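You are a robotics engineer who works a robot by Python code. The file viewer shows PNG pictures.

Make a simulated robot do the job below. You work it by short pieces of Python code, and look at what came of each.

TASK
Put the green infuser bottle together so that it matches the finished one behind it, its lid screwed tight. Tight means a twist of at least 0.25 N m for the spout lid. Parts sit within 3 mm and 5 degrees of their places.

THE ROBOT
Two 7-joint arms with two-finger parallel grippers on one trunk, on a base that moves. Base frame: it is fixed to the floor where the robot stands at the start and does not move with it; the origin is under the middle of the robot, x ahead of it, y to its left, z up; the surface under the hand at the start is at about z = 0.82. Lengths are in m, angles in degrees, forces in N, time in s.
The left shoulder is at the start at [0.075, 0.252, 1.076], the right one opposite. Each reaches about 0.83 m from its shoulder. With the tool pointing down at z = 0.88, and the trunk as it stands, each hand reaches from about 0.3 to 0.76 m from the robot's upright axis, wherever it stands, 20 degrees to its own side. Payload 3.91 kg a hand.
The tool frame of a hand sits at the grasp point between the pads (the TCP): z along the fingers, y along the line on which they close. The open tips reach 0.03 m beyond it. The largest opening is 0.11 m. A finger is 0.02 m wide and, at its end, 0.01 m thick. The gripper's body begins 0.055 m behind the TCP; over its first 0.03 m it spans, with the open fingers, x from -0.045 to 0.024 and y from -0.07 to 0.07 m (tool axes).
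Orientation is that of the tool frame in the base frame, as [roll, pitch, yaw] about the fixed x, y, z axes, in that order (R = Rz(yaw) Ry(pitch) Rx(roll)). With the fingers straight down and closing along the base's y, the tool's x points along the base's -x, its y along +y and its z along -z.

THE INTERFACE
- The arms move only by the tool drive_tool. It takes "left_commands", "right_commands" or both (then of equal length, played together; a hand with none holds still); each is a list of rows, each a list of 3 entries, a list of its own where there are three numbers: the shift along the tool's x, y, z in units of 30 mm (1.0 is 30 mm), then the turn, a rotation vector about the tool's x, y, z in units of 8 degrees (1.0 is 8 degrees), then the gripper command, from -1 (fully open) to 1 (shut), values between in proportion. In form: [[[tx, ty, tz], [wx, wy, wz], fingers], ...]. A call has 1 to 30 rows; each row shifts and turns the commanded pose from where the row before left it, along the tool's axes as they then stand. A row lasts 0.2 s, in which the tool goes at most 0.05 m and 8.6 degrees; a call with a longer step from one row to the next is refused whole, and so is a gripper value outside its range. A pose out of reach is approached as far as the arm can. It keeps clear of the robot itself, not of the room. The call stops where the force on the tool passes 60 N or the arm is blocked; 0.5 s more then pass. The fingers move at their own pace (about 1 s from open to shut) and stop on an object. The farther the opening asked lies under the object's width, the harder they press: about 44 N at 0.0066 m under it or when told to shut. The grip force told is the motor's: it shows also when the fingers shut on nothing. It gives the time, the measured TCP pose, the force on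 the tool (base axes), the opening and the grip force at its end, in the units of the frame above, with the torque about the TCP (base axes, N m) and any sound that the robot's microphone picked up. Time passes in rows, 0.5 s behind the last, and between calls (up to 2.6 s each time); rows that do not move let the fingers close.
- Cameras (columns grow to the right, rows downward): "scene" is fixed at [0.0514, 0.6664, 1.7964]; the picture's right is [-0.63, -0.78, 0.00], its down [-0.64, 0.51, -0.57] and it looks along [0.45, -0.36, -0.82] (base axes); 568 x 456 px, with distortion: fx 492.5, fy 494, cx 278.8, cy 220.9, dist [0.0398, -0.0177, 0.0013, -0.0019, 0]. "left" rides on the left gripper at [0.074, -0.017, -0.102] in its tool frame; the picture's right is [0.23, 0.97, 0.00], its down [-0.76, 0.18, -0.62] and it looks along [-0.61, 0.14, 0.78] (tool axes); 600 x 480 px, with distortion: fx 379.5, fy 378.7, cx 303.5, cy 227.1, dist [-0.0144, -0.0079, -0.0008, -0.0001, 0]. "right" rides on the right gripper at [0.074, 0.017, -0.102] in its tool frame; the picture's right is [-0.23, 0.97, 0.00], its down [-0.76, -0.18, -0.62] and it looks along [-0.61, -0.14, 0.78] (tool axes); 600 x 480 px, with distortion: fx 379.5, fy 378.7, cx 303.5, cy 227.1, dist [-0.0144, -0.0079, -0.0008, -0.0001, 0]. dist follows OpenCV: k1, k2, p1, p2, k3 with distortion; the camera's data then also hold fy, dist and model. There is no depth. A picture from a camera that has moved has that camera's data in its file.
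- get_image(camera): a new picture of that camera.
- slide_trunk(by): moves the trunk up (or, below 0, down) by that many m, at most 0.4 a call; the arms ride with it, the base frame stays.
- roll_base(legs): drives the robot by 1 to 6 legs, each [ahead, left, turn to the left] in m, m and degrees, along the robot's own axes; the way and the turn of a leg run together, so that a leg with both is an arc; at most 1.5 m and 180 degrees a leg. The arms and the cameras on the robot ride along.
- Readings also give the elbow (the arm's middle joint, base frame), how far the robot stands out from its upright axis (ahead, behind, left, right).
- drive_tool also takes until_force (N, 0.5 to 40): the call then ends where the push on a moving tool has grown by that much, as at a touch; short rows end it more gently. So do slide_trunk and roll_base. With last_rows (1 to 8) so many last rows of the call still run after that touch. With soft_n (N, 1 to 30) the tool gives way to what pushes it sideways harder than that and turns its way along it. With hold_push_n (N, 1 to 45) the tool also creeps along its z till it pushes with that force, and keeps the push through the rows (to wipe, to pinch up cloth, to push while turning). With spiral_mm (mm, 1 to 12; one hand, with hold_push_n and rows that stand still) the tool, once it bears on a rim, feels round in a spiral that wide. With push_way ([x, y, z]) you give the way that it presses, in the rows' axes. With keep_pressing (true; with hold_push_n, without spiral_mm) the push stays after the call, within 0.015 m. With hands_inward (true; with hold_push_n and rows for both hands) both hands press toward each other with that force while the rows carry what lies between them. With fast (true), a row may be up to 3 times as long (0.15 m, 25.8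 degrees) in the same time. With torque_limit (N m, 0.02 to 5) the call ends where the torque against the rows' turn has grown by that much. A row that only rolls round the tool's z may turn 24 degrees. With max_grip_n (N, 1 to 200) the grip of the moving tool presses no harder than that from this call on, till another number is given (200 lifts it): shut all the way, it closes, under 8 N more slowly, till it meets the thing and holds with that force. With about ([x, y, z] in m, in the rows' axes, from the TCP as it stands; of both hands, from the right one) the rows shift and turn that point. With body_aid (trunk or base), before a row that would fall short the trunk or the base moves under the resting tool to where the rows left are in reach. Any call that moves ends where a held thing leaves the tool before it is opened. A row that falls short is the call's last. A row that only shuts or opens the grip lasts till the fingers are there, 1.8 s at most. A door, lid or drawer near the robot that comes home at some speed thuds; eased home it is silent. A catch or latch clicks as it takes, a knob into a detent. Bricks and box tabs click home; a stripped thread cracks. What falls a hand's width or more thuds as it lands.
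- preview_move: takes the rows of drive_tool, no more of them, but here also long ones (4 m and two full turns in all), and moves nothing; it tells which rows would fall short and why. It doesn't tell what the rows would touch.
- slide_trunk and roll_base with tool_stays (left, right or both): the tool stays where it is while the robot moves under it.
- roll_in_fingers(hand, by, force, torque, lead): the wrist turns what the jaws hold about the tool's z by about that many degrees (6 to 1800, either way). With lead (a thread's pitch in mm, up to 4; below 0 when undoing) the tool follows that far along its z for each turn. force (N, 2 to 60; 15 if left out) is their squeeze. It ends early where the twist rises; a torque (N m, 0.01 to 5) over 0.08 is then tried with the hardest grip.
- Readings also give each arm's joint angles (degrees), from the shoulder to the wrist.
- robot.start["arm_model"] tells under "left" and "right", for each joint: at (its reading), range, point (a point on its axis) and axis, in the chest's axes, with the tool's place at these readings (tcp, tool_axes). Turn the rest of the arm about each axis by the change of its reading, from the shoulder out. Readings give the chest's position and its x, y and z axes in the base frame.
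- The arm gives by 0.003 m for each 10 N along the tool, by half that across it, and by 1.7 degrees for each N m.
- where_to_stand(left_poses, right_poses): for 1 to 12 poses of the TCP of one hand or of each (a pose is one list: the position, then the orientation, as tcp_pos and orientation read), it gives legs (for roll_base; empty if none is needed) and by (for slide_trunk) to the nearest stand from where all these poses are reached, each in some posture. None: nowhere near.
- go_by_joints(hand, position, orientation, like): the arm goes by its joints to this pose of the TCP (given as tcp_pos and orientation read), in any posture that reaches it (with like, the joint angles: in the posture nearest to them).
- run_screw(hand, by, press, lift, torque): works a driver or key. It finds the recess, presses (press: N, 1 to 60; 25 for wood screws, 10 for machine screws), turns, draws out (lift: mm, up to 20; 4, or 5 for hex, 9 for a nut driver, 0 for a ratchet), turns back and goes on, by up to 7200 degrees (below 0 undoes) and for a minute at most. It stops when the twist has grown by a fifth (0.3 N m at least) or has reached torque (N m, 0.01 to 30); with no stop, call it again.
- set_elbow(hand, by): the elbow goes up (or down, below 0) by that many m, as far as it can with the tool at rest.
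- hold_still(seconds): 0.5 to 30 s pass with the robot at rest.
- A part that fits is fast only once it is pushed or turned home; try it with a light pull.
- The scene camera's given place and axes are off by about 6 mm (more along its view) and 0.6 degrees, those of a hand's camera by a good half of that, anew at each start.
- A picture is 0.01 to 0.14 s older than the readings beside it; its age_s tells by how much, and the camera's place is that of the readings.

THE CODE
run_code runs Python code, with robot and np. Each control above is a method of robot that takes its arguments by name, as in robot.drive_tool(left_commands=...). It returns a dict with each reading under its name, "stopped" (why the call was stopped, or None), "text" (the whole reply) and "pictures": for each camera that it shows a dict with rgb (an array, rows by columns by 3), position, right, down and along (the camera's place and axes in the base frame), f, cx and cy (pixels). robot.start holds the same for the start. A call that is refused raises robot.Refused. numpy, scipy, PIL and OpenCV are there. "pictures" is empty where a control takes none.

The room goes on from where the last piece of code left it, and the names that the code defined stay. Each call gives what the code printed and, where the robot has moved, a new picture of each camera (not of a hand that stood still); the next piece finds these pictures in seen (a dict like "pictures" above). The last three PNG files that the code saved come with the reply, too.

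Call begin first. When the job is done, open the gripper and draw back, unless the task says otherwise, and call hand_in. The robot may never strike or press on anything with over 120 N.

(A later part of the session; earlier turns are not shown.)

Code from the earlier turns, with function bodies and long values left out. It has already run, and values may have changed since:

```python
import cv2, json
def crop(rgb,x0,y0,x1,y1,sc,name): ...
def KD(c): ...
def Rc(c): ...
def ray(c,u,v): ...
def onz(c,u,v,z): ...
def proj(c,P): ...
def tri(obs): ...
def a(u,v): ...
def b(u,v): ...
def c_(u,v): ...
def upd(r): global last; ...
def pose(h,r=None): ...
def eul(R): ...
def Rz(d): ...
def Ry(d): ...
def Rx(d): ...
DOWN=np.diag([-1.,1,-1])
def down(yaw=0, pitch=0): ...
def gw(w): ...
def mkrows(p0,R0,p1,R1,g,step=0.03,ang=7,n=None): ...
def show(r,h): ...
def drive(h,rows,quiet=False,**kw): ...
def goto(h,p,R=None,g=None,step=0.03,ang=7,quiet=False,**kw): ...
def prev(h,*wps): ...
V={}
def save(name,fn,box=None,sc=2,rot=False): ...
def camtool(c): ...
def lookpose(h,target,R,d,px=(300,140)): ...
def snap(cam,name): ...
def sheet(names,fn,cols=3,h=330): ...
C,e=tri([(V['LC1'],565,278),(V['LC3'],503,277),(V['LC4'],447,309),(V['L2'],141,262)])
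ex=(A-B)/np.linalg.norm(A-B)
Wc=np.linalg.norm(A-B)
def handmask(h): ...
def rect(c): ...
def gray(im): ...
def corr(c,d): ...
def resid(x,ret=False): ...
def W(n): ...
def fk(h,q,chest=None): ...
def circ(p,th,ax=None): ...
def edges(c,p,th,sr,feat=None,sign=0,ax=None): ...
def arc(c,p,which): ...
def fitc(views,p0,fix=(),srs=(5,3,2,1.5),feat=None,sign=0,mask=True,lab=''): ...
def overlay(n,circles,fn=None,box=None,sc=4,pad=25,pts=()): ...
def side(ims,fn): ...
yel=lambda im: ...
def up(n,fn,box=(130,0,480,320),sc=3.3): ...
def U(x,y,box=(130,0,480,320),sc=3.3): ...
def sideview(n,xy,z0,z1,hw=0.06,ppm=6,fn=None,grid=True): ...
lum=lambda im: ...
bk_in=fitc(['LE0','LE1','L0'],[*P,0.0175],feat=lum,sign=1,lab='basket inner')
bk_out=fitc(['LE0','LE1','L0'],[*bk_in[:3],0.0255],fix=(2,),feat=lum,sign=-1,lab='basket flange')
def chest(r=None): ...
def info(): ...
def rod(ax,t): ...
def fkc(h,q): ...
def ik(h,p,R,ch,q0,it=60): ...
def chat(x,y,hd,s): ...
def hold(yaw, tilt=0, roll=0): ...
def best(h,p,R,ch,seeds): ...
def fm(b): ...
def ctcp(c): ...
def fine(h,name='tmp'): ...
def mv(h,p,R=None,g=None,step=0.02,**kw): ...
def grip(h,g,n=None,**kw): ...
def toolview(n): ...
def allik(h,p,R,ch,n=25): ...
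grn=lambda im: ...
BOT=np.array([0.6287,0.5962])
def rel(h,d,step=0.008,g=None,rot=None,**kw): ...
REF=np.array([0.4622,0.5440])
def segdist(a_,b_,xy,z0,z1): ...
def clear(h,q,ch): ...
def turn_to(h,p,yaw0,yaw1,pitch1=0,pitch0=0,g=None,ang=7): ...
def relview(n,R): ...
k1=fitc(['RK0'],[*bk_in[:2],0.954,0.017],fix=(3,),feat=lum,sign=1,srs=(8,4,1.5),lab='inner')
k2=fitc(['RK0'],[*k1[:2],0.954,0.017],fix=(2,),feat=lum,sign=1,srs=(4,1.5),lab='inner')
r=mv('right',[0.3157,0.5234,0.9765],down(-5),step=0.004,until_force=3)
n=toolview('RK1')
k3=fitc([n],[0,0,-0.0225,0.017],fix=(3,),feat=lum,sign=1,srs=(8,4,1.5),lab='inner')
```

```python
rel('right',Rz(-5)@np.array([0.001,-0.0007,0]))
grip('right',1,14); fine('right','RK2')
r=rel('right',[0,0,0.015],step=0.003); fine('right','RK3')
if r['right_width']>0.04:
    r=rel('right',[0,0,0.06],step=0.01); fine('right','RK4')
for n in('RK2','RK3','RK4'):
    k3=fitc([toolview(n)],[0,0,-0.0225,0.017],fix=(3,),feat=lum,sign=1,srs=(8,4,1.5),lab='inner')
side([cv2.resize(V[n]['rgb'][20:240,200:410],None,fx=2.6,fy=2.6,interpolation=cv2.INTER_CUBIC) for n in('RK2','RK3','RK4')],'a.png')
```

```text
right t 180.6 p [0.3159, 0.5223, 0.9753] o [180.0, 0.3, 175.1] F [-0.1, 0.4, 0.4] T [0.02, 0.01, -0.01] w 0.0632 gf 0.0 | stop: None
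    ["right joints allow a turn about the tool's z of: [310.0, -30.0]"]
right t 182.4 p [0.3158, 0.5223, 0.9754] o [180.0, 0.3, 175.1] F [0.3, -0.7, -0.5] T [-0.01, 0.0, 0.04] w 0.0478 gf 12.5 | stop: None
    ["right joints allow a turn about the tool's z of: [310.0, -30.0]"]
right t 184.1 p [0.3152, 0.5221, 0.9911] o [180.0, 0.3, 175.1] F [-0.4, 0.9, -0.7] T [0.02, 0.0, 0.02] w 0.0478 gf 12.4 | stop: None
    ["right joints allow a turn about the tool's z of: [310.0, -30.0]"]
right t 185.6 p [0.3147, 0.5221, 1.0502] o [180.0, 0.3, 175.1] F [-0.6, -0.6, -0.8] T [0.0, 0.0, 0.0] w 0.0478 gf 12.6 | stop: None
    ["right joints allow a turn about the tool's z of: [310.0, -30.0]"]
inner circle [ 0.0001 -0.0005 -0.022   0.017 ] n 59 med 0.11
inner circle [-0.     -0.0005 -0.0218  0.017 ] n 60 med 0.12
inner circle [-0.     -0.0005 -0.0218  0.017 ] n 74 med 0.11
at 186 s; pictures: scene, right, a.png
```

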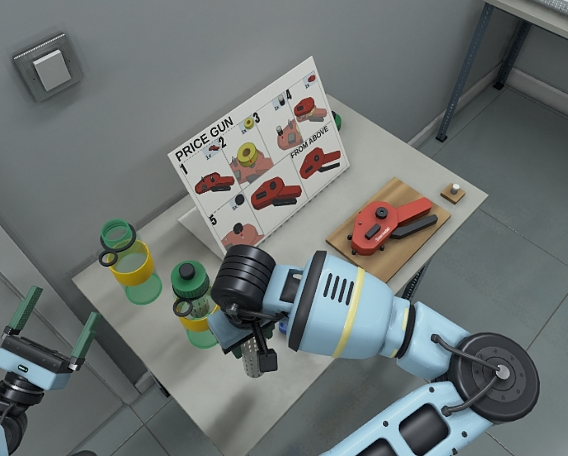

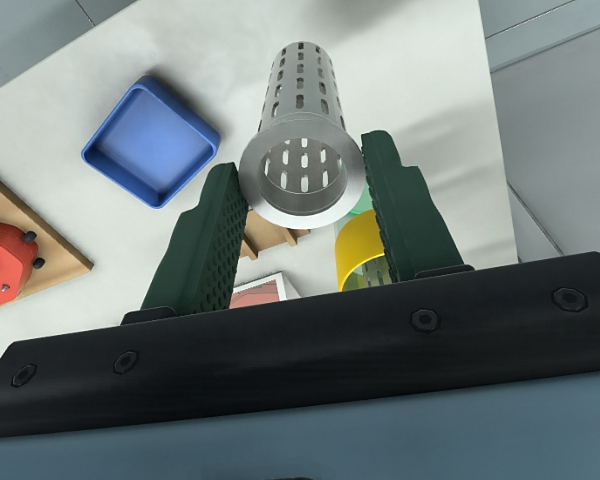

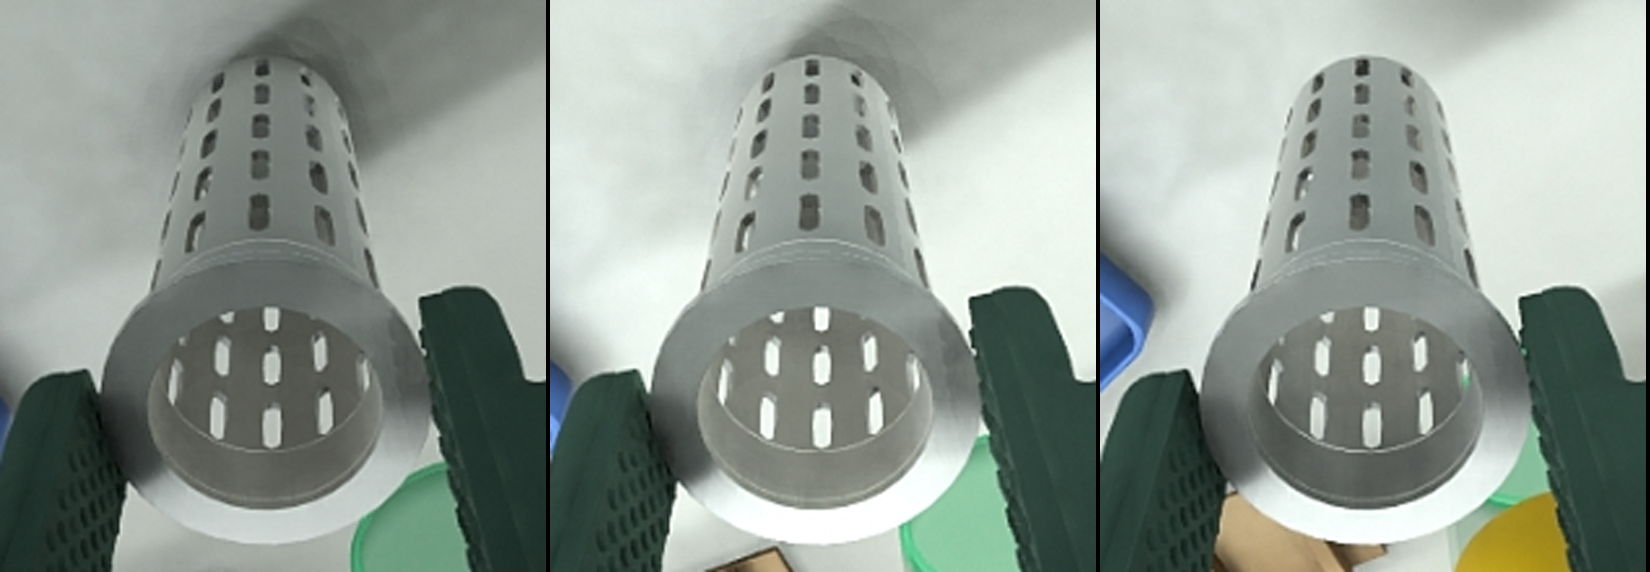

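```python
wps=[([0.33,0.46,1.12],down(-5)),([0.42,0.41,1.20],down(-5)),([0.54,0.43,1.245],down(-5)),([0.60,0.53,1.245],down(-5)),([0.6287,0.5962,1.24],down(-5))]
r=prev('right',*wps)
if 'every row is in reach' in r['text']:
    fine('right'); p0,R0=pose('right'); rows=[]
    for p,R in wps:
        rows+=mkrows(p0,R0,p,R,1.0,0.015); p0,R0=np.array(p),R
    r=drive('right',rows); print(r['right_elbow'],r['right_joint angles'])
    fine('right','RK5'); fine('left','LW13'); V['RK5']['open']=False
    side([cv2.resize(V['RK5']['rgb'][0:130,235:365],None,fx=6,fy=6,interpolation=cv2.INTER_CUBIC),sideview('LW13',BOT,1.01,1.125,ppm=7)],'a.png')
```

```text
9 every row is in reach
right t 194.1 p [0.6295, 0.5945, 1.2418] o [-179.6, 0.0, 175.0] F [-0.4, -0.4, -0.1] T [0.01, 0.02, 0.01] w 0.0478 gf 12.8 | stop: None
    ["right joints allow a turn about the tool's z of: [340.0, -10.0]"]
[0.3483, 0.5295, 1.3262] [131.0, 23.2, -90.0, 55.8, -77.8, 108.8, -155.7]
at 194 s; pictures: scene, right, a.png
```

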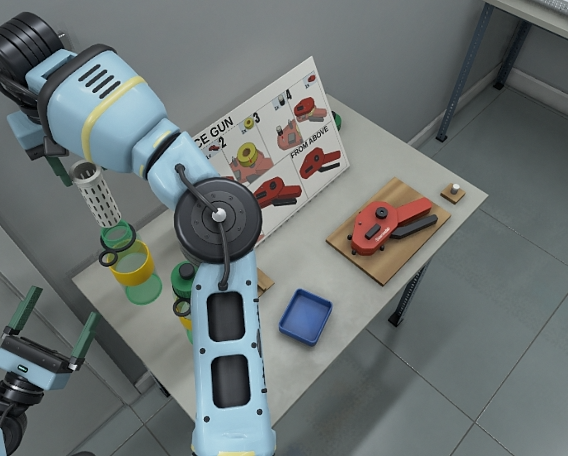

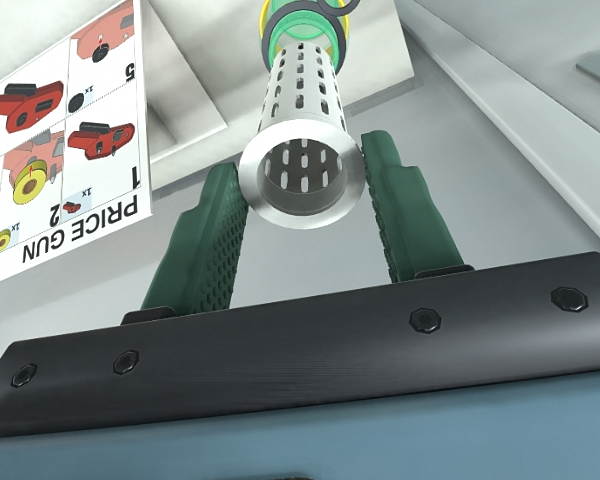

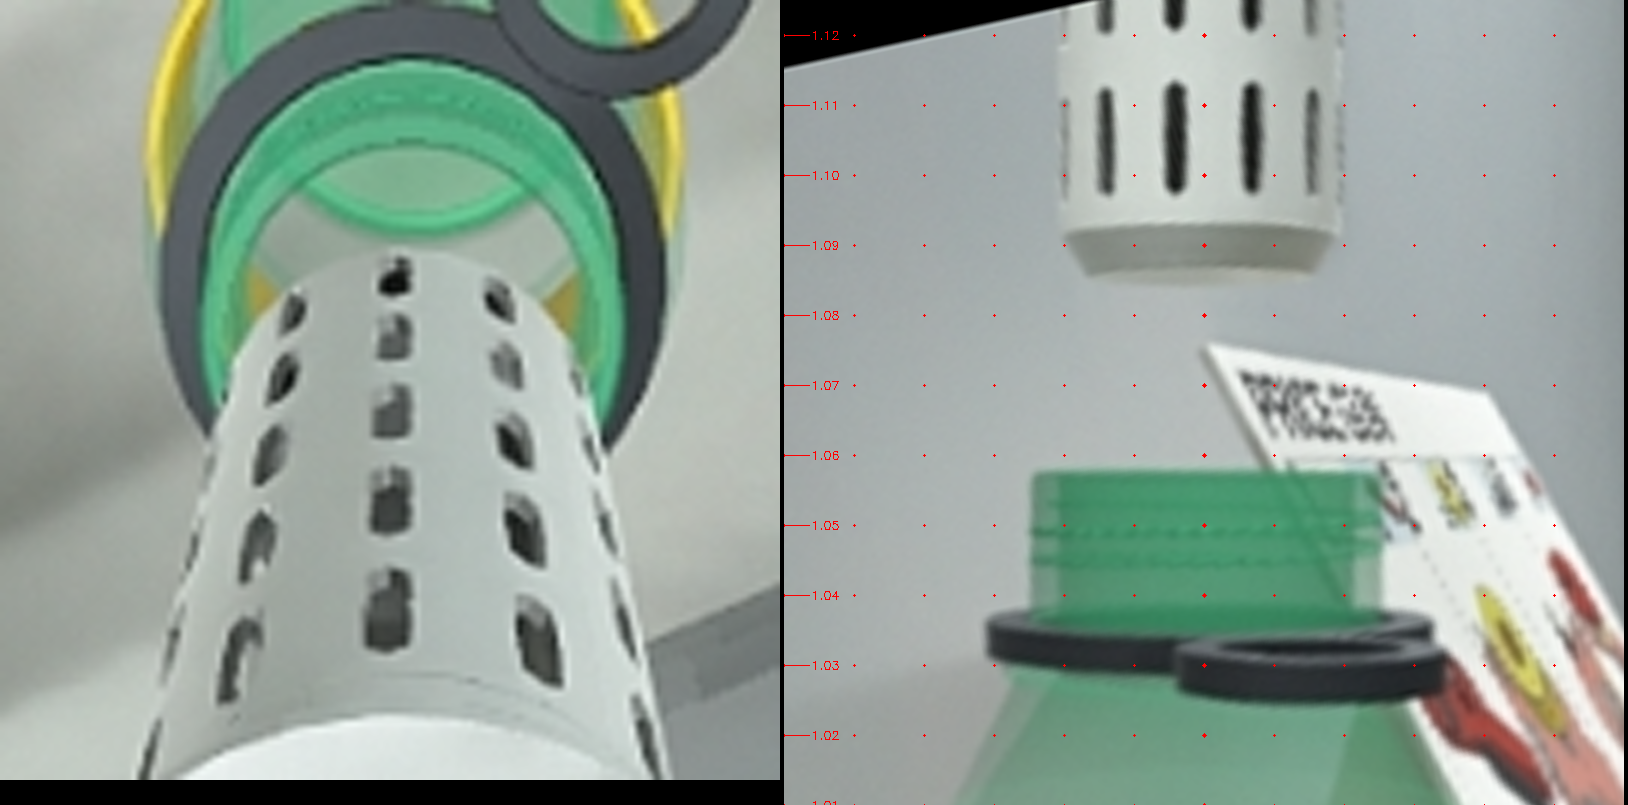

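```python
r=rel('right',[0,0,-0.025],step=0.005,until_force=3)
fine('right','RK6'); fine('left','LW14')
n=toolview('RK6'); zt=ctcp(V['RK6'])[0][2]
mi2=fitc([(n,(-65,65))],[0,0,1.0575-zt,0.0213],fix=(2,3),feat=grn,sign=1,srs=(3,2,1.5),lab='mouth inner')
kb=fitc([(toolview('RK4'),(-60,60))],[0,-0.0005,-0.1485,0.020],fix=(2,3),feat=lum,sign=1,srs=(3,2,1.5),lab='basket foot')
side([overlay(n,[mi2,kb],sc=9,pad=12),sideview('LW14',BOT,1.01,1.125,ppm=7)],'a.png')
```

```text
right t 195.6 p [0.629, 0.5951, 1.2171] o [-179.6, 0.0, 175.1] F [-0.5, -0.1, 0.0] T [0.0, -0.02, -0.04] w 0.0478 gf 12.8 | stop: None
    ["right joints allow a turn about the tool's z of: [340.0, -20.0]"]
mouth inner circle [-0.0017  0.0009 -0.1577  0.0213] n 29 med 0.13
basket foot circle [-0.0002 -0.0002 -0.1485  0.02  ] n 30 med 0.13
at 196 s; pictures: scene, right, a.png
```

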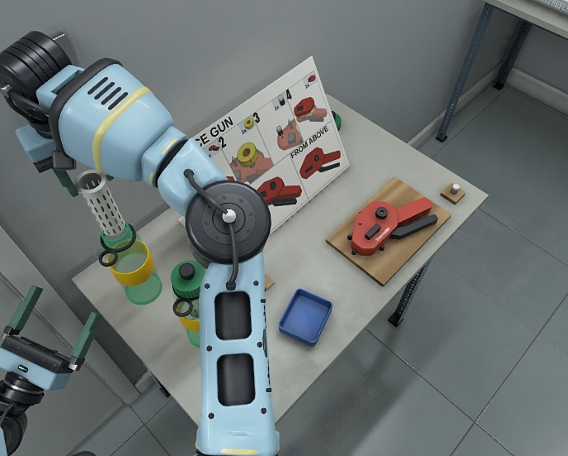

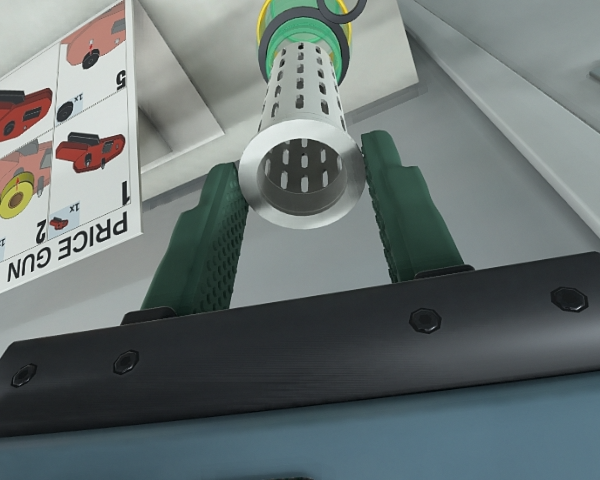

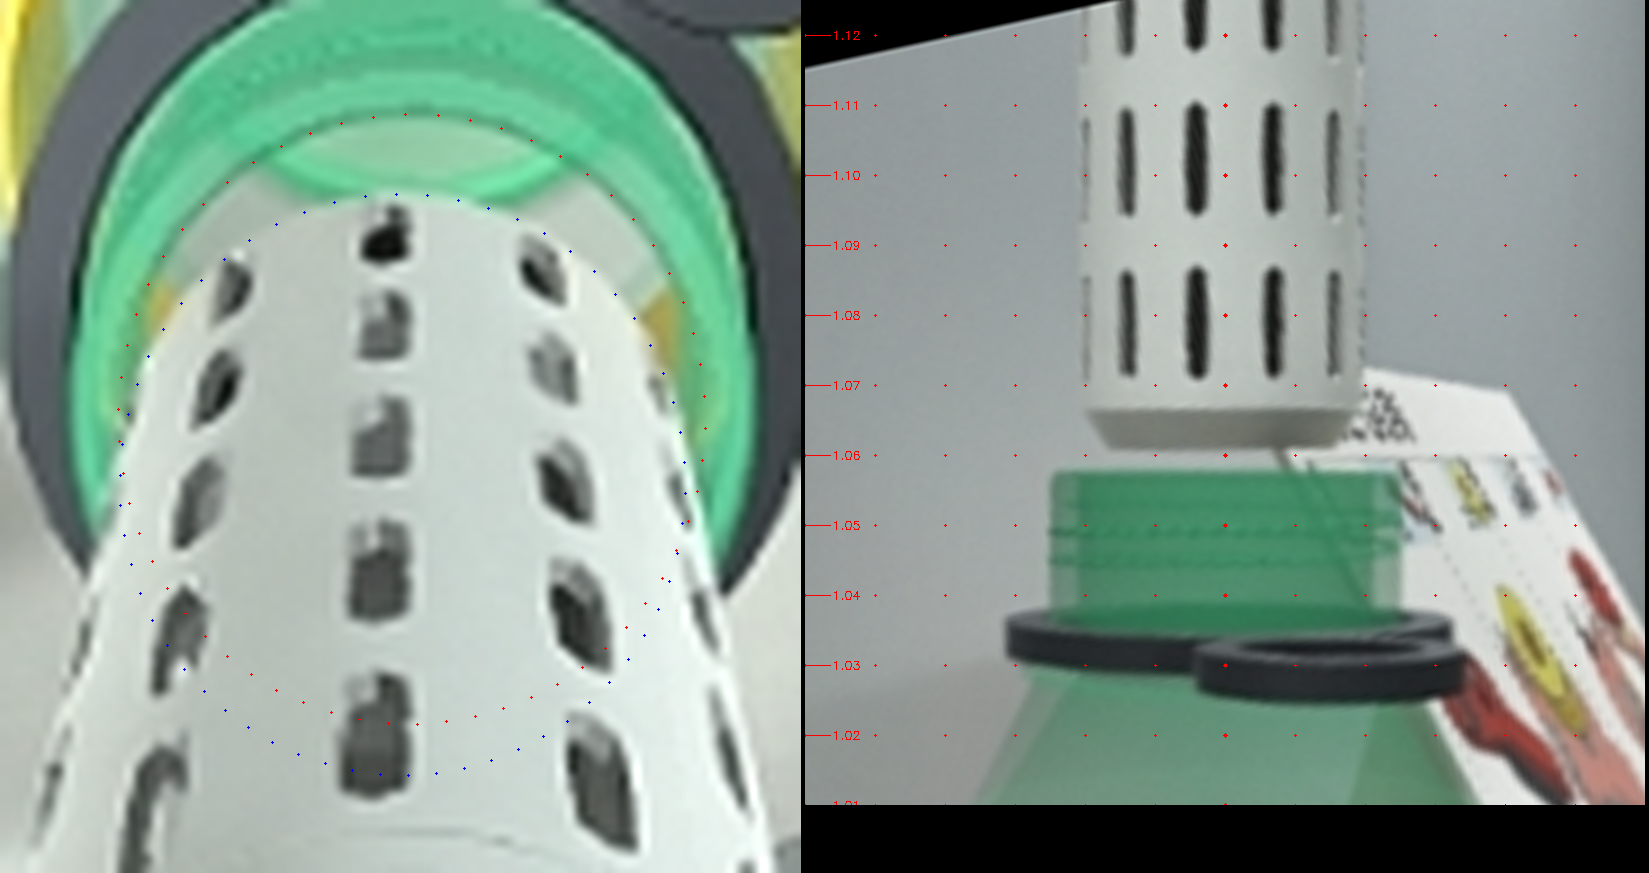

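```python
rel('right',Rz(-5)@np.array([-0.0014,0.001,0]))
r=rel('right',[0,0,-0.02],step=0.002,until_force=3); fine('left','LW15')
if not r['stopped']: r=rel('right',[0,0,-0.05],step=0.004,until_force=3); fine('left','LW16')
if not r['stopped']: r=rel('right',[0,0,-0.05],step=0.004,until_force=3); fine('left','LW17')
print(fine('right','RK7')[0])
side([sideview(n,BOT,0.99,1.11,ppm=5) for n in('LW15','LW16','LW17') if n in V],'a.png')
```

```text
right t 196.3 p [0.628, 0.5971, 1.2177] o [-179.6, 0.0, 175.1] F [-0.4, -0.6, 0.4] T [0.0, 0.02, -0.01] w 0.0478 gf 12.4 | stop: None
    ["right joints allow a turn about the tool's z of: [340.0, -20.0]"]
right t 198.9 p [0.6275, 0.5971, 1.1963] o [-179.7, 0.0, 175.0] F [-0.7, 0.4, -0.1] T [0.03, 0.01, -0.03] w 0.0478 gf 12.4 | stop: None
    ["right joints allow a turn about the tool's z of: [330.0, -20.0]"]
right t 201.9 p [0.6277, 0.5968, 1.1496] o [-179.5, 0.2, 175.0] F [0.1, -0.1, -0.1] T [0.0, 0.01, 0.03] w 0.0478 gf 12.8 | stop: None
    ["right joints allow a turn about the tool's z of: [330.0, -20.0]"]
right t 204.9 p [0.6265, 0.5964, 1.0974] o [-179.5, 0.1, 175.0] F [-0.4, 1.1, -0.2] T [0.02, -0.04, -0.03] w 0.0478 gf 12.6 | stop: None
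    ["right joints allow a turn about the tool's z of: [330.0, -20.0]"]
[0.6279 0.5963 1.0974]
at 205 s; pictures: scene, right, a.png
```

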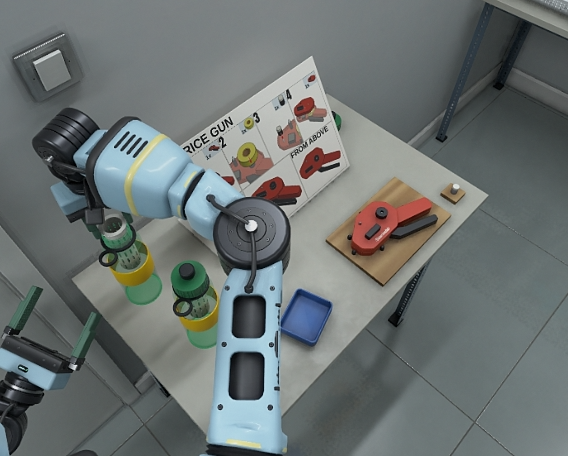

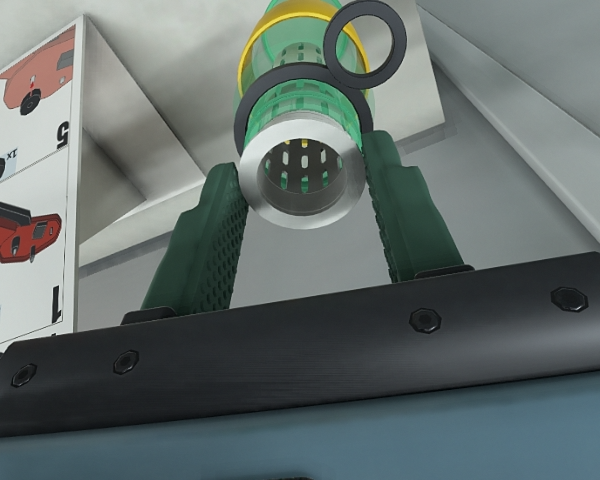

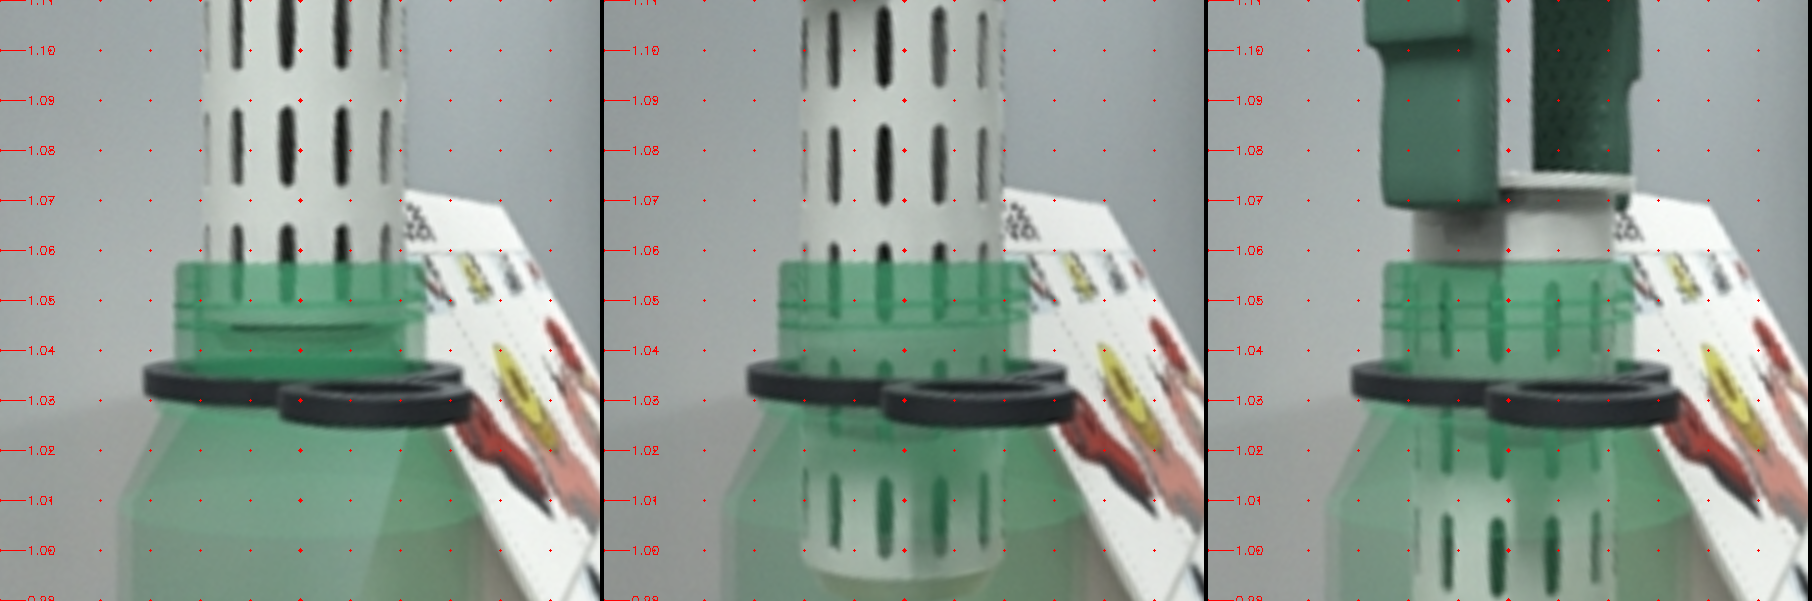

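```python
r=rel('right',[0.0007,0.0003,-0.0085],step=0.0015,until_force=3)
grip('right',gw(0.062))
r=rel('right',[0,0,0.06],step=0.01)
fine('left','LW18'); fine('right','RK8')
side([sideview('LW18',BOT,0.93,1.09,ppm=6),sideview('LD0',REF,0.93,1.09,ppm=6)],'a.png')
save('RK8','b.png',(200,0,420,220),4)
```

```text
right t 206.5 p [0.6283, 0.5976, 1.0896] o [-179.7, -0.1, 175.1] F [0.0, 0.2, -0.5] T [-0.01, 0.0, -0.02] w 0.0478 gf 12.3 | stop: None
    ["right joints allow a turn about the tool's z of: [330.0, -20.0]"]
right t 207.5 p [0.6283, 0.5975, 1.0895] o [-179.6, 0.0, 175.1] F [0.2, 0.3, 0.5] T [0.0, -0.02, 0.0] w 0.0617 gf 0.1 | stop: None
    ["right joints allow a turn about the tool's z of: [330.0, -20.0]"]
right t 209.4 p [0.6296, 0.5954, 1.1494] o [-179.6, 0.0, 175.1] F [0.7, 0.9, 0.1] T [-0.03, 0.01, -0.04] w 0.0617 gf 0.0 | stop: None
    ["right joints allow a turn about the tool's z of: [330.0, -20.0]"]
at 209 s; pictures: scene, right, a.png, b.png
```

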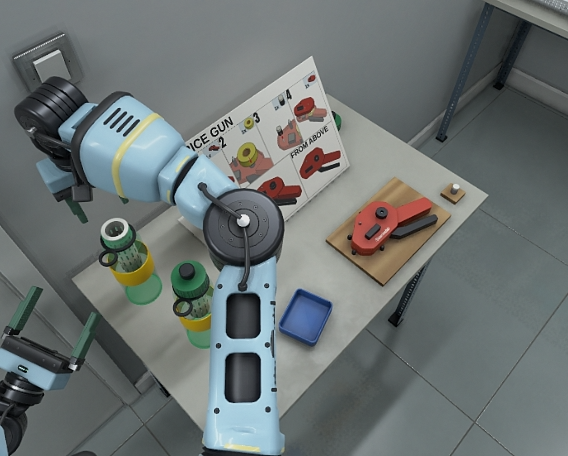

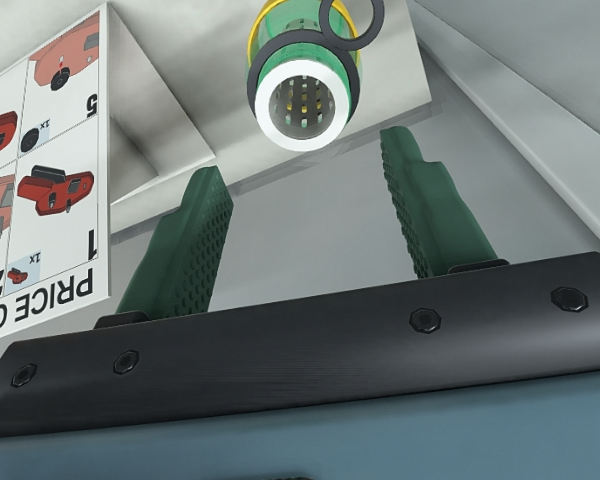

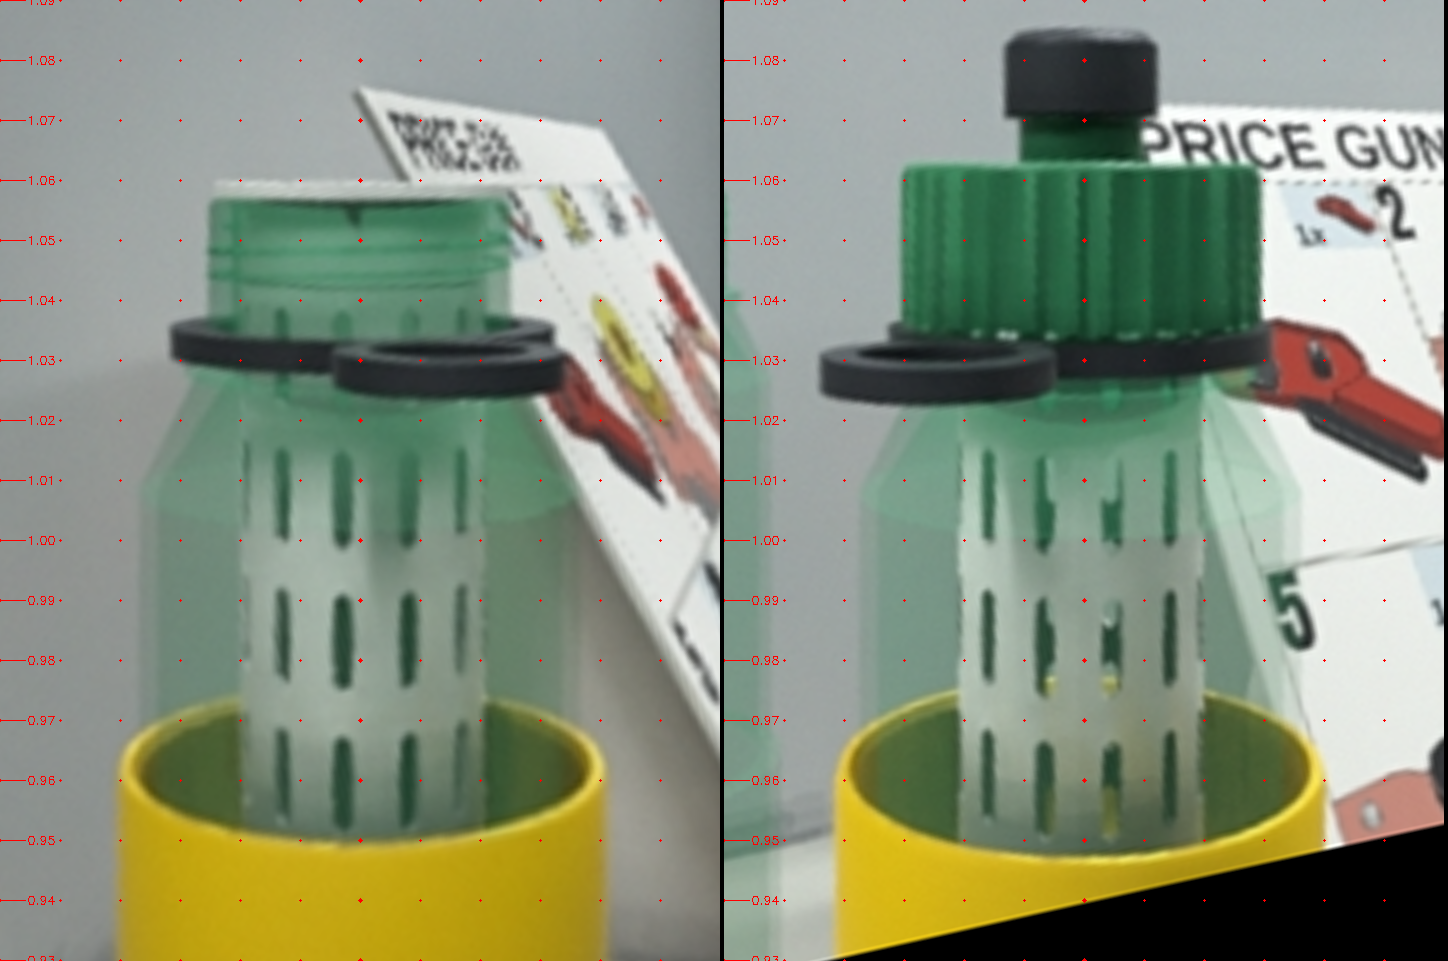

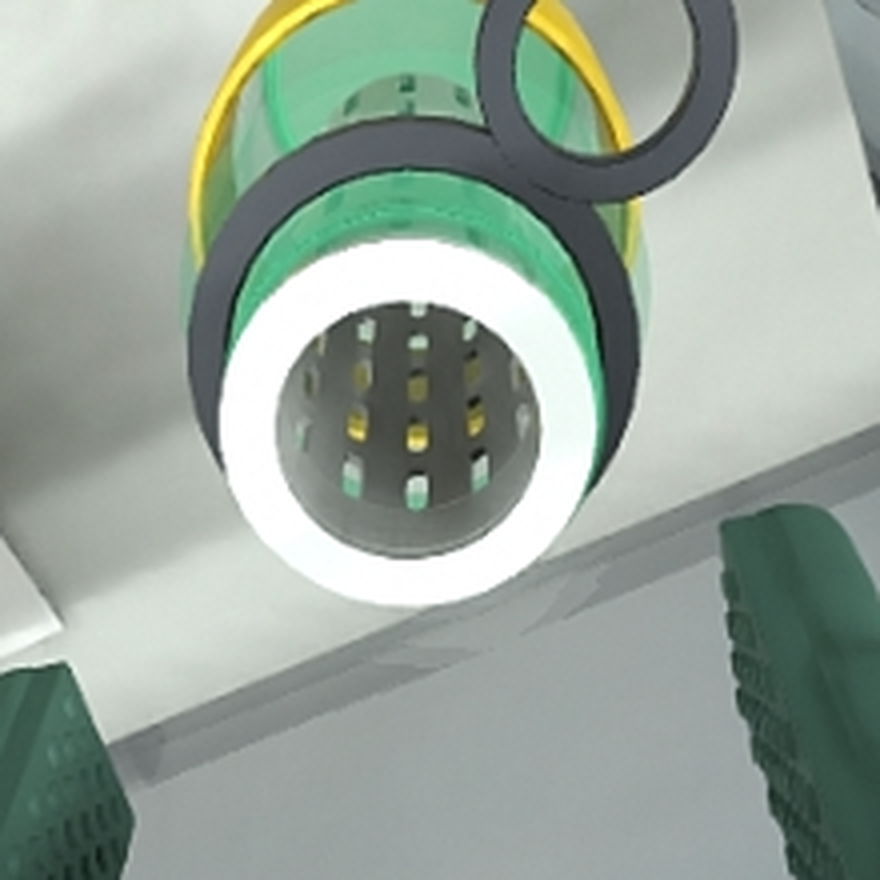

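```python
print('knee',tri([(W('S1'),419,392),(W('LB0'),168,213)]))
mv('right',[0.61,0.60,1.22],down(-15),g=gw(0.085),step=0.025)
mv('right',[0.55,0.66,1.26],down(-15),step=0.025)
r=mv('left',[0.51,0.86,1.05],hold(-55,0),step=0.025); print(r['left_elbow'],r['left_joint angles'])
r=upd(robot.roll_base(legs=[[-0.2,0,0]])); print(r['stopped'],r['robot x, y, heading'])
qpark=[42,120,10,111,130,-106,25]
p,R,pts=fk('left',qpark); print(p,eul(R),pts[3])
r=upd(robot.go_by_joints(hand='left',position=p.tolist(),orientation=eul(R).tolist(),like=qpark)); show(r,'left'); info()
```

```text
knee (array([0.1144, 0.1322, 0.4151]), [array([2. , 2.3]), array([2.9, 1.5])])
right t 210.4 p [0.609, 0.5991, 1.2194] o [179.6, 0.2, 164.9] F [-0.1, 1.1, 0.4] T [0.01, 0.01, 0.01] w 0.0845 gf 0.1 | stop: None
    ["right joints allow a turn about the tool's z of: [330.0, -30.0]"]
right t 211.6 p [0.5514, 0.6594, 1.2606] o [-179.8, -0.1, 164.9] F [0.1, 0.0, -0.1] T [-0.03, 0.0, -0.01] w 0.0845 gf 0.0 | stop: None
    ["right joints allow a turn about the tool's z of: [320.0, -50.0]"]
left t 213.0 p [0.5108, 0.8606, 1.0506] o [-163.7, -89.9, -71.4] F [-0.2, 0.7, 0.9] T [0.01, -0.02, 0.03] w 0.11 gf 0.1 | stop: None
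    ["left joints allow a turn about the tool's z of: [130.0, -260.0]"]
[0.5024, 1.3087, 1.0581] [77.8, 38.9, -94.2, 136.9, -32.8, -58.5, -92.1]
None [-0.0739, 1.011, -15.1]
[0.3166 1.3584 1.3006] [-179.4012    2.8893  165.3585] [0.075  1.5277 1.3724]
left t 221.9 p [0.3161, 1.3588, 1.301] o [-179.3, 3.1, 165.1] F [0.0, 0.2, 0.8] T [0.04, 0.02, 0.0] w 0.11 gf 0.1 | stop: None
   trunk travel left (down, up) [-0.46, 0.054]
   robot x, y, heading [-0.0741, 1.0111, -15.1]
   stands out [0.549, 0.28, 0.616, 0.465]
   chest position [-0.0489, 1.0038, 1.2097]
   chest axes [[0.9119, -0.2518, -0.3241], [0.2662, 0.9639, 0.0], [0.3124, -0.0863, 0.946]]
   left_tcp_pos [0.3161, 1.3588, 1.301]
   left_orientation [-179.3, 3.1, 165.1]
   left_joint angles [42.2, 120.1, 9.6, 111.2, 129.9, -105.6, 24.6]
   left_elbow [0.0712, 1.5275, 1.3738]
   right_tcp_pos [0.3599, 0.7108, 1.261]
   right_orientation [-179.8, -0.1, 164.7]
   right_joint angles [141.5, 30.2, -96.4, 81.7, -63.3, 104.1, -126.9]
   right_elbow [0.112, 0.5491, 1.3626]
at 222 s; pictures: scene, right, left
```

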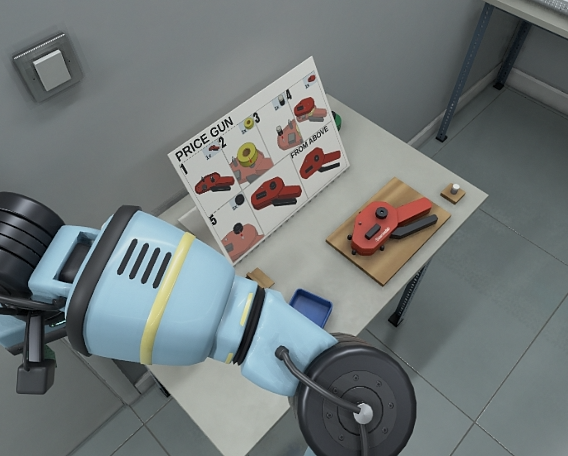

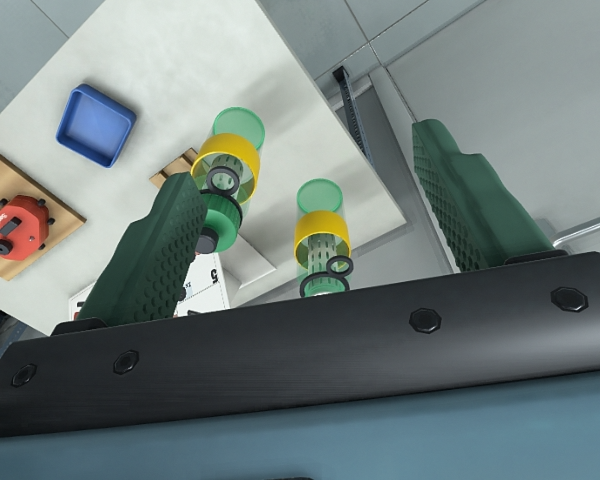

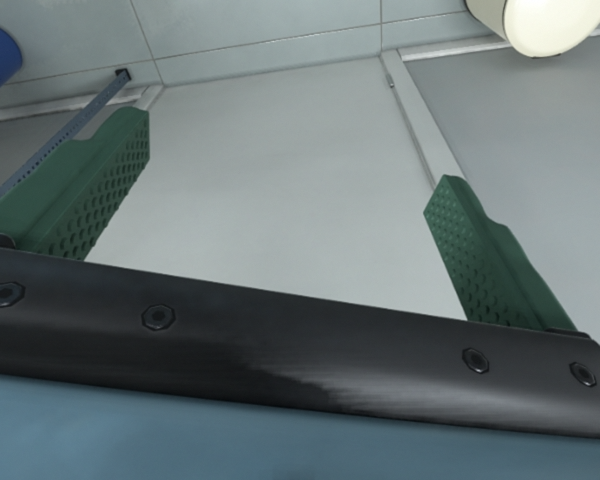

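```python
LID=np.array([0.756,-0.060])
for st in [(0.12,0.06,0,0.04),(0.15,0.06,0,0.04),(0.15,0.06,10,0.04),(0.13,0.03,15,0.04),(0.13,0.03,15,0.08)]:
    ch=chat(*st); print(st)
    for P,R,q7 in (([*LID,0.86],down(96,12),110),([*LID,1.0],down(96,12),110),([0.62,-0.11,0.86],down(96,12),110),([0.62,-0.11,0.86],down(0,0),-110)):
        q,e,m,el=ik('right',P,R,ch,[100,20,-100,60,-80,80,q7]); print('   ',np.round(q),round(e,4),round(m),el)
r=upd(robot.roll_base(legs=[[0,0,15.1],[0,-0.6,0],[0.08,-0.37,0]])); print(r['stopped']); info()
```

```text
(0.12, 0.06, 0, 0.04)
    [112.  19. -92.  59. -82.  77. 123.] 0.0 38 [ 0.5084 -0.2739  1.0826]
    [128.  19. -96.  60. -71.  85. 124.] 0.0 30 [ 0.5061 -0.2737  1.1693]
    [110.  43. -91. 103. -90.  75. 143.] 0.0 29 [ 0.4458 -0.3989  1.0793]
    [ 115.   38.  -98.  103.  -94.   81. -115.] 0.0 34 [ 0.4666 -0.373   1.1005]
(0.15, 0.06, 0, 0.04)
    [112.  24. -93.  71. -84.  75. 129.] 0.0 40 [ 0.5302 -0.3015  1.084 ]
    [129.  24. -96.  71. -71.  84. 130.] 0.0 31 [ 0.5271 -0.3011  1.1735]
    [108.  46. -90. 110. -92.  75. 147.] 0.0 25 [ 0.4643 -0.4117  1.0746]
    [ 115.   40.  -98.  110.  -95.   81. -110.] 0.0 34 [ 0.4886 -0.3848  1.1001]
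(0.15, 0.06, 10, 0.04)
    [111.  42. -92.  85. -86.  75. 136.] 0.0 36 [ 0.5555 -0.327   1.0841]
    [130.  42. -96.  85. -73.  84. 137.] 0.0 31 [ 0.553  -0.3273  1.168 ]
    [104.  62. -86. 120. -94.  75. 151.] 0.0 21 [ 0.482  -0.4217  1.0746]
    [ 113.   56.  -96.  120.  -98.   82. -105.] 0.0 24 [ 0.5108 -0.3951  1.0951]
(0.13, 0.03, 15, 0.04)
    [111.  44. -91.  84. -86.  74. 138.] 0.0 34 [ 0.5623 -0.3329  1.0843]
    [129.  44. -96.  84. -74.  84. 139.] 0.0 31 [ 0.5601 -0.3333  1.1658]
    [103.  64. -85. 120. -95.  75. 154.] 0.0 18 [ 0.4956 -0.4284  1.0746]
    [ 112.   58.  -96.  119.  -98.   82. -103.] 0.0 25 [ 0.5233 -0.3997  1.0947]
(0.13, 0.03, 15, 0.08)
    [103.  42. -90.  79. -89.  71. 135.] 0.0 37 [ 0.5557 -0.3232  1.1029]
    [121.  43. -96.  83. -77.  81. 138.] 0.0 34 [ 0.5564 -0.331   1.1864]
    [  92.   62.  -83.  115. -100.   72.  152.] 0.0 20 [ 0.4888 -0.4229  1.0908]
    [ 103.   56.  -96.  115. -102.   79. -104.] 0.0 29 [ 0.5182 -0.394   1.1149]
None
   trunk travel left (down, up) [-0.46, 0.054]
   robot x, y, heading [-0.0198, 0.0517, -2.8]
   stands out [0.549, 0.28, 0.616, 0.465]
   chest position [0.0039, 0.0469, 1.2115]
   chest axes [[0.9449, -0.0472, -0.324], [0.0497, 0.9988, -0.0005], [0.3236, -0.0157, 0.946]]
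   left_tcp_pos [0.2822, 0.4727, 1.3]
   left_orientation [-179.3, 3.0, 177.7]
   left_joint angles [42.1, 120.2, 9.7, 111.1, 130.0, -105.6, 24.6]
   left_elbow [0.005, 0.5833, 1.371]
   right_tcp_pos [0.4671, -0.1483, 1.2612]
   right_orientation [-179.9, -0.1, 177.3]
   right_joint angles [141.5, 30.2, -96.4, 81.7, -63.3, 104.1, -126.9]
   right_elbow [0.2593, -0.3621, 1.3629]
at 232 s; pictures: scene, right, left
```

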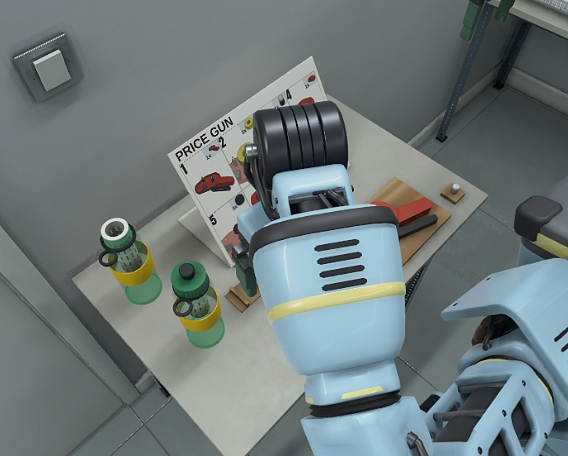

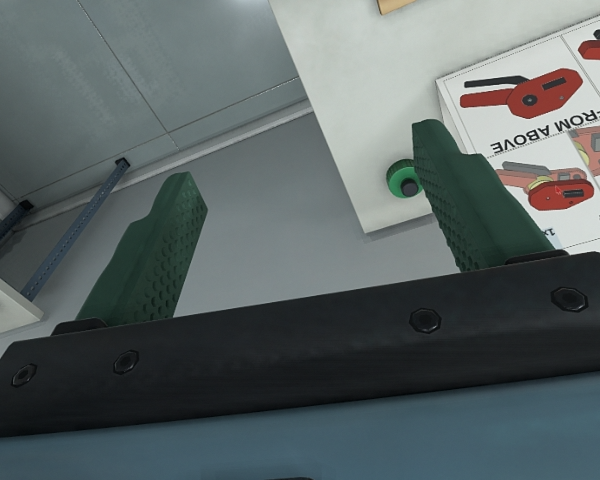

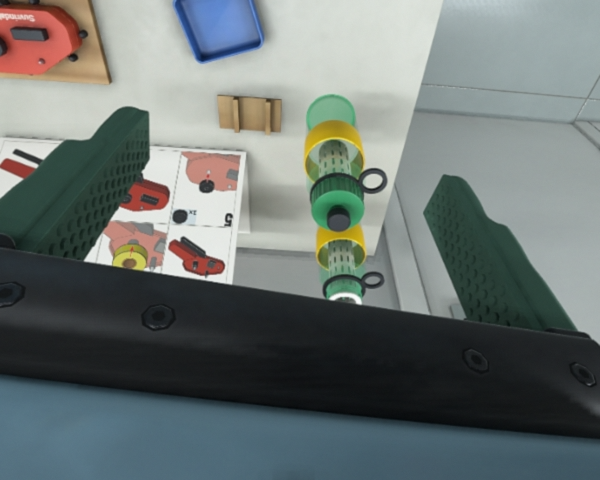

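```python
r=upd(robot.roll_base(legs=[[0.14,0.015,0],[0,0,6]])); print(r['stopped'],r['robot x, y, heading'])
r=upd(robot.slide_trunk(by=-0.05)); print(r['stopped']); info()
y0=eul(pose('right')[1]@DOWN)[2]; print(y0)
r=turn_to('right',[0.63,-0.15,1.12],y0,-264); print(r['right_elbow'],r['right_joint angles'])
Rd=down(96,12)
r=mv('right',[0.735,-0.115,0.99],Rd,step=0.02); print(r['right_elbow'],r['right_joint angles'])
fine('right','RD0'); V['RD0']['open']=False
```

```text
None [0.1223, 0.0575, 3.2]
None
   trunk travel left (down, up) [-0.41, 0.104]
   robot x, y, heading [0.1222, 0.0574, 3.2]
   stands out [0.547, 0.286, 0.624, 0.475]
   chest position [0.1624, 0.0586, 1.1573]
   chest axes [[0.9009, 0.0472, -0.4314], [-0.0523, 0.9986, 0.0], [0.4309, 0.0225, 0.9021]]
   left_tcp_pos [0.3775, 0.5071, 1.2509]
   left_orientation [-179.5, 3.2, -176.6]
   left_joint angles [52.9, 117.2, 10.3, 112.8, 129.9, -109.9, 27.3]
   left_elbow [0.1064, 0.6026, 1.3022]
   right_tcp_pos [0.6251, -0.0925, 1.2125]
   right_orientation [180.0, -0.2, -177.0]
   right_joint angles [136.6, 31.3, -76.4, 85.9, -72.1, 115.0, -119.2]
   right_elbow [0.4787, -0.3275, 1.2622]
2.9999999999999987
right t 244.1 p [0.6295, -0.1499, 1.1169] o [-179.8, 0.0, -84.2] F [1.2, -0.6, -0.3] T [0.01, -0.01, 0.02] w 0.0845 gf 0.0 | stop: None
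    ["right joints allow a turn about the tool's z of: [40.0, -310.0]"]
[0.4253, -0.3832, 1.3039] [153.3, 41.5, -114.7, 98.2, -62.8, 88.2, 137.5]
right t 246.4 p [0.7337, -0.1152, 0.9913] o [179.7, 12.0, -83.8] F [-0.8, -0.5, -0.3] T [-0.02, -0.01, 0.02] w 0.0845 gf 0.0 | stop: None
    ["right joints allow a turn about the tool's z of: [60.0, -300.0]"]
[0.4887, -0.3334, 1.2164] [131.3, 32.2, -112.2, 74.0, -63.0, 74.5, 122.4]
at 246 s; pictures: scene, right, left
```

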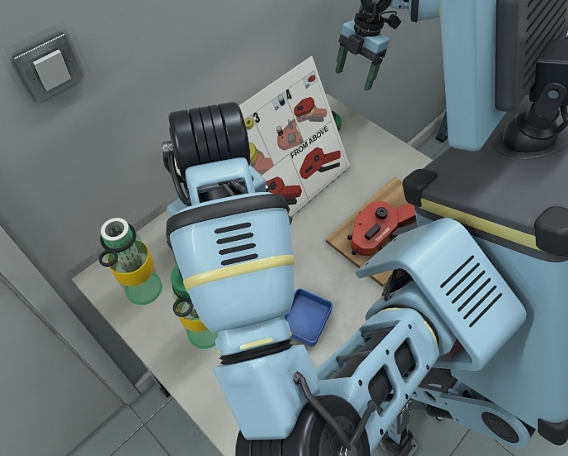

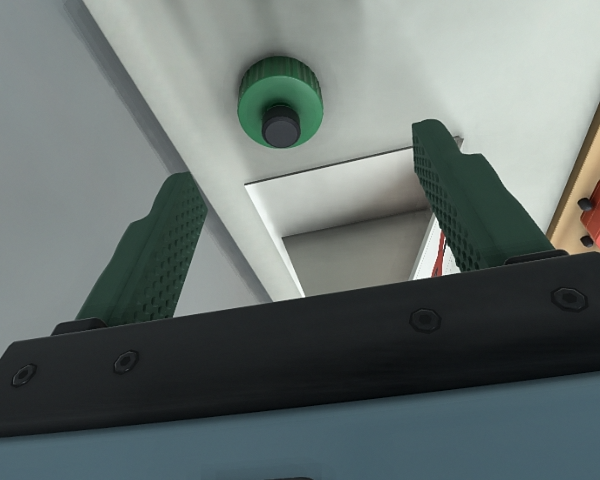

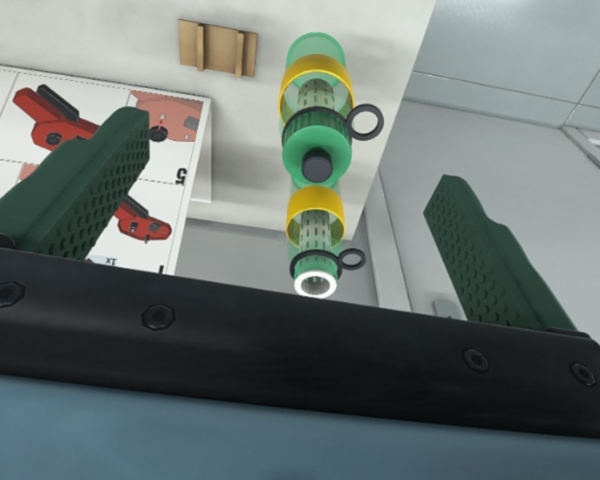

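```python
P=onz(W('RD0'),281,112,0.849); print(P)
ld=fitc([('RD0',(-80,80)),('RD0',(95,140)),('RD0',(220,265)),('RS1',(-80,80)),('RS0',(-80,80))],[*P,0.029],feat=grn,sign=-1,srs=(4,2,1.5),lab='lid top')
ld1=fitc([('RD0',(-80,80)),('RD0',(95,140)),('RD0',(220,265))],[*P,0.029],fix=(2,),feat=grn,sign=-1,srs=(4,2,1.5),lab='lid top z fixed')
print('stand corners',onz(W('RD0'),245,184,0.824),onz(W('RD0'),462,137,0.826),'table back edge',onz(W('RD0'),82,0,0.822),onz(W('RD0'),272,300,0.822))
print('card top right',C+Wc*ex)
side([overlay('RD0',[ld,ld1,[*ld1[:2],0.822,0.030],[*ld1[:2],0.871,0.012]],sc=6),overlay('RS1',[ld,ld1,[*ld1[:2],0.822,0.030]],sc=6)],'a.png')
```

```text
[ 0.7481 -0.0622  0.849 ]
lid top circle [ 0.7494 -0.0579  0.8461  0.0292] n 139 med 0.37
lid top z fixed circle [ 0.7487 -0.0604  0.849   0.029 ] n 60 med 0.13
stand corners [0.7941 0.0222 0.824 ] [ 0.6069 -0.0015  0.826 ] table back edge [ 0.8545 -0.1386  0.822 ] [0.809  0.2386 0.822 ]
card top right [0.7469 0.0252 1.091 ]
at 246 s; pictures: a.png
```

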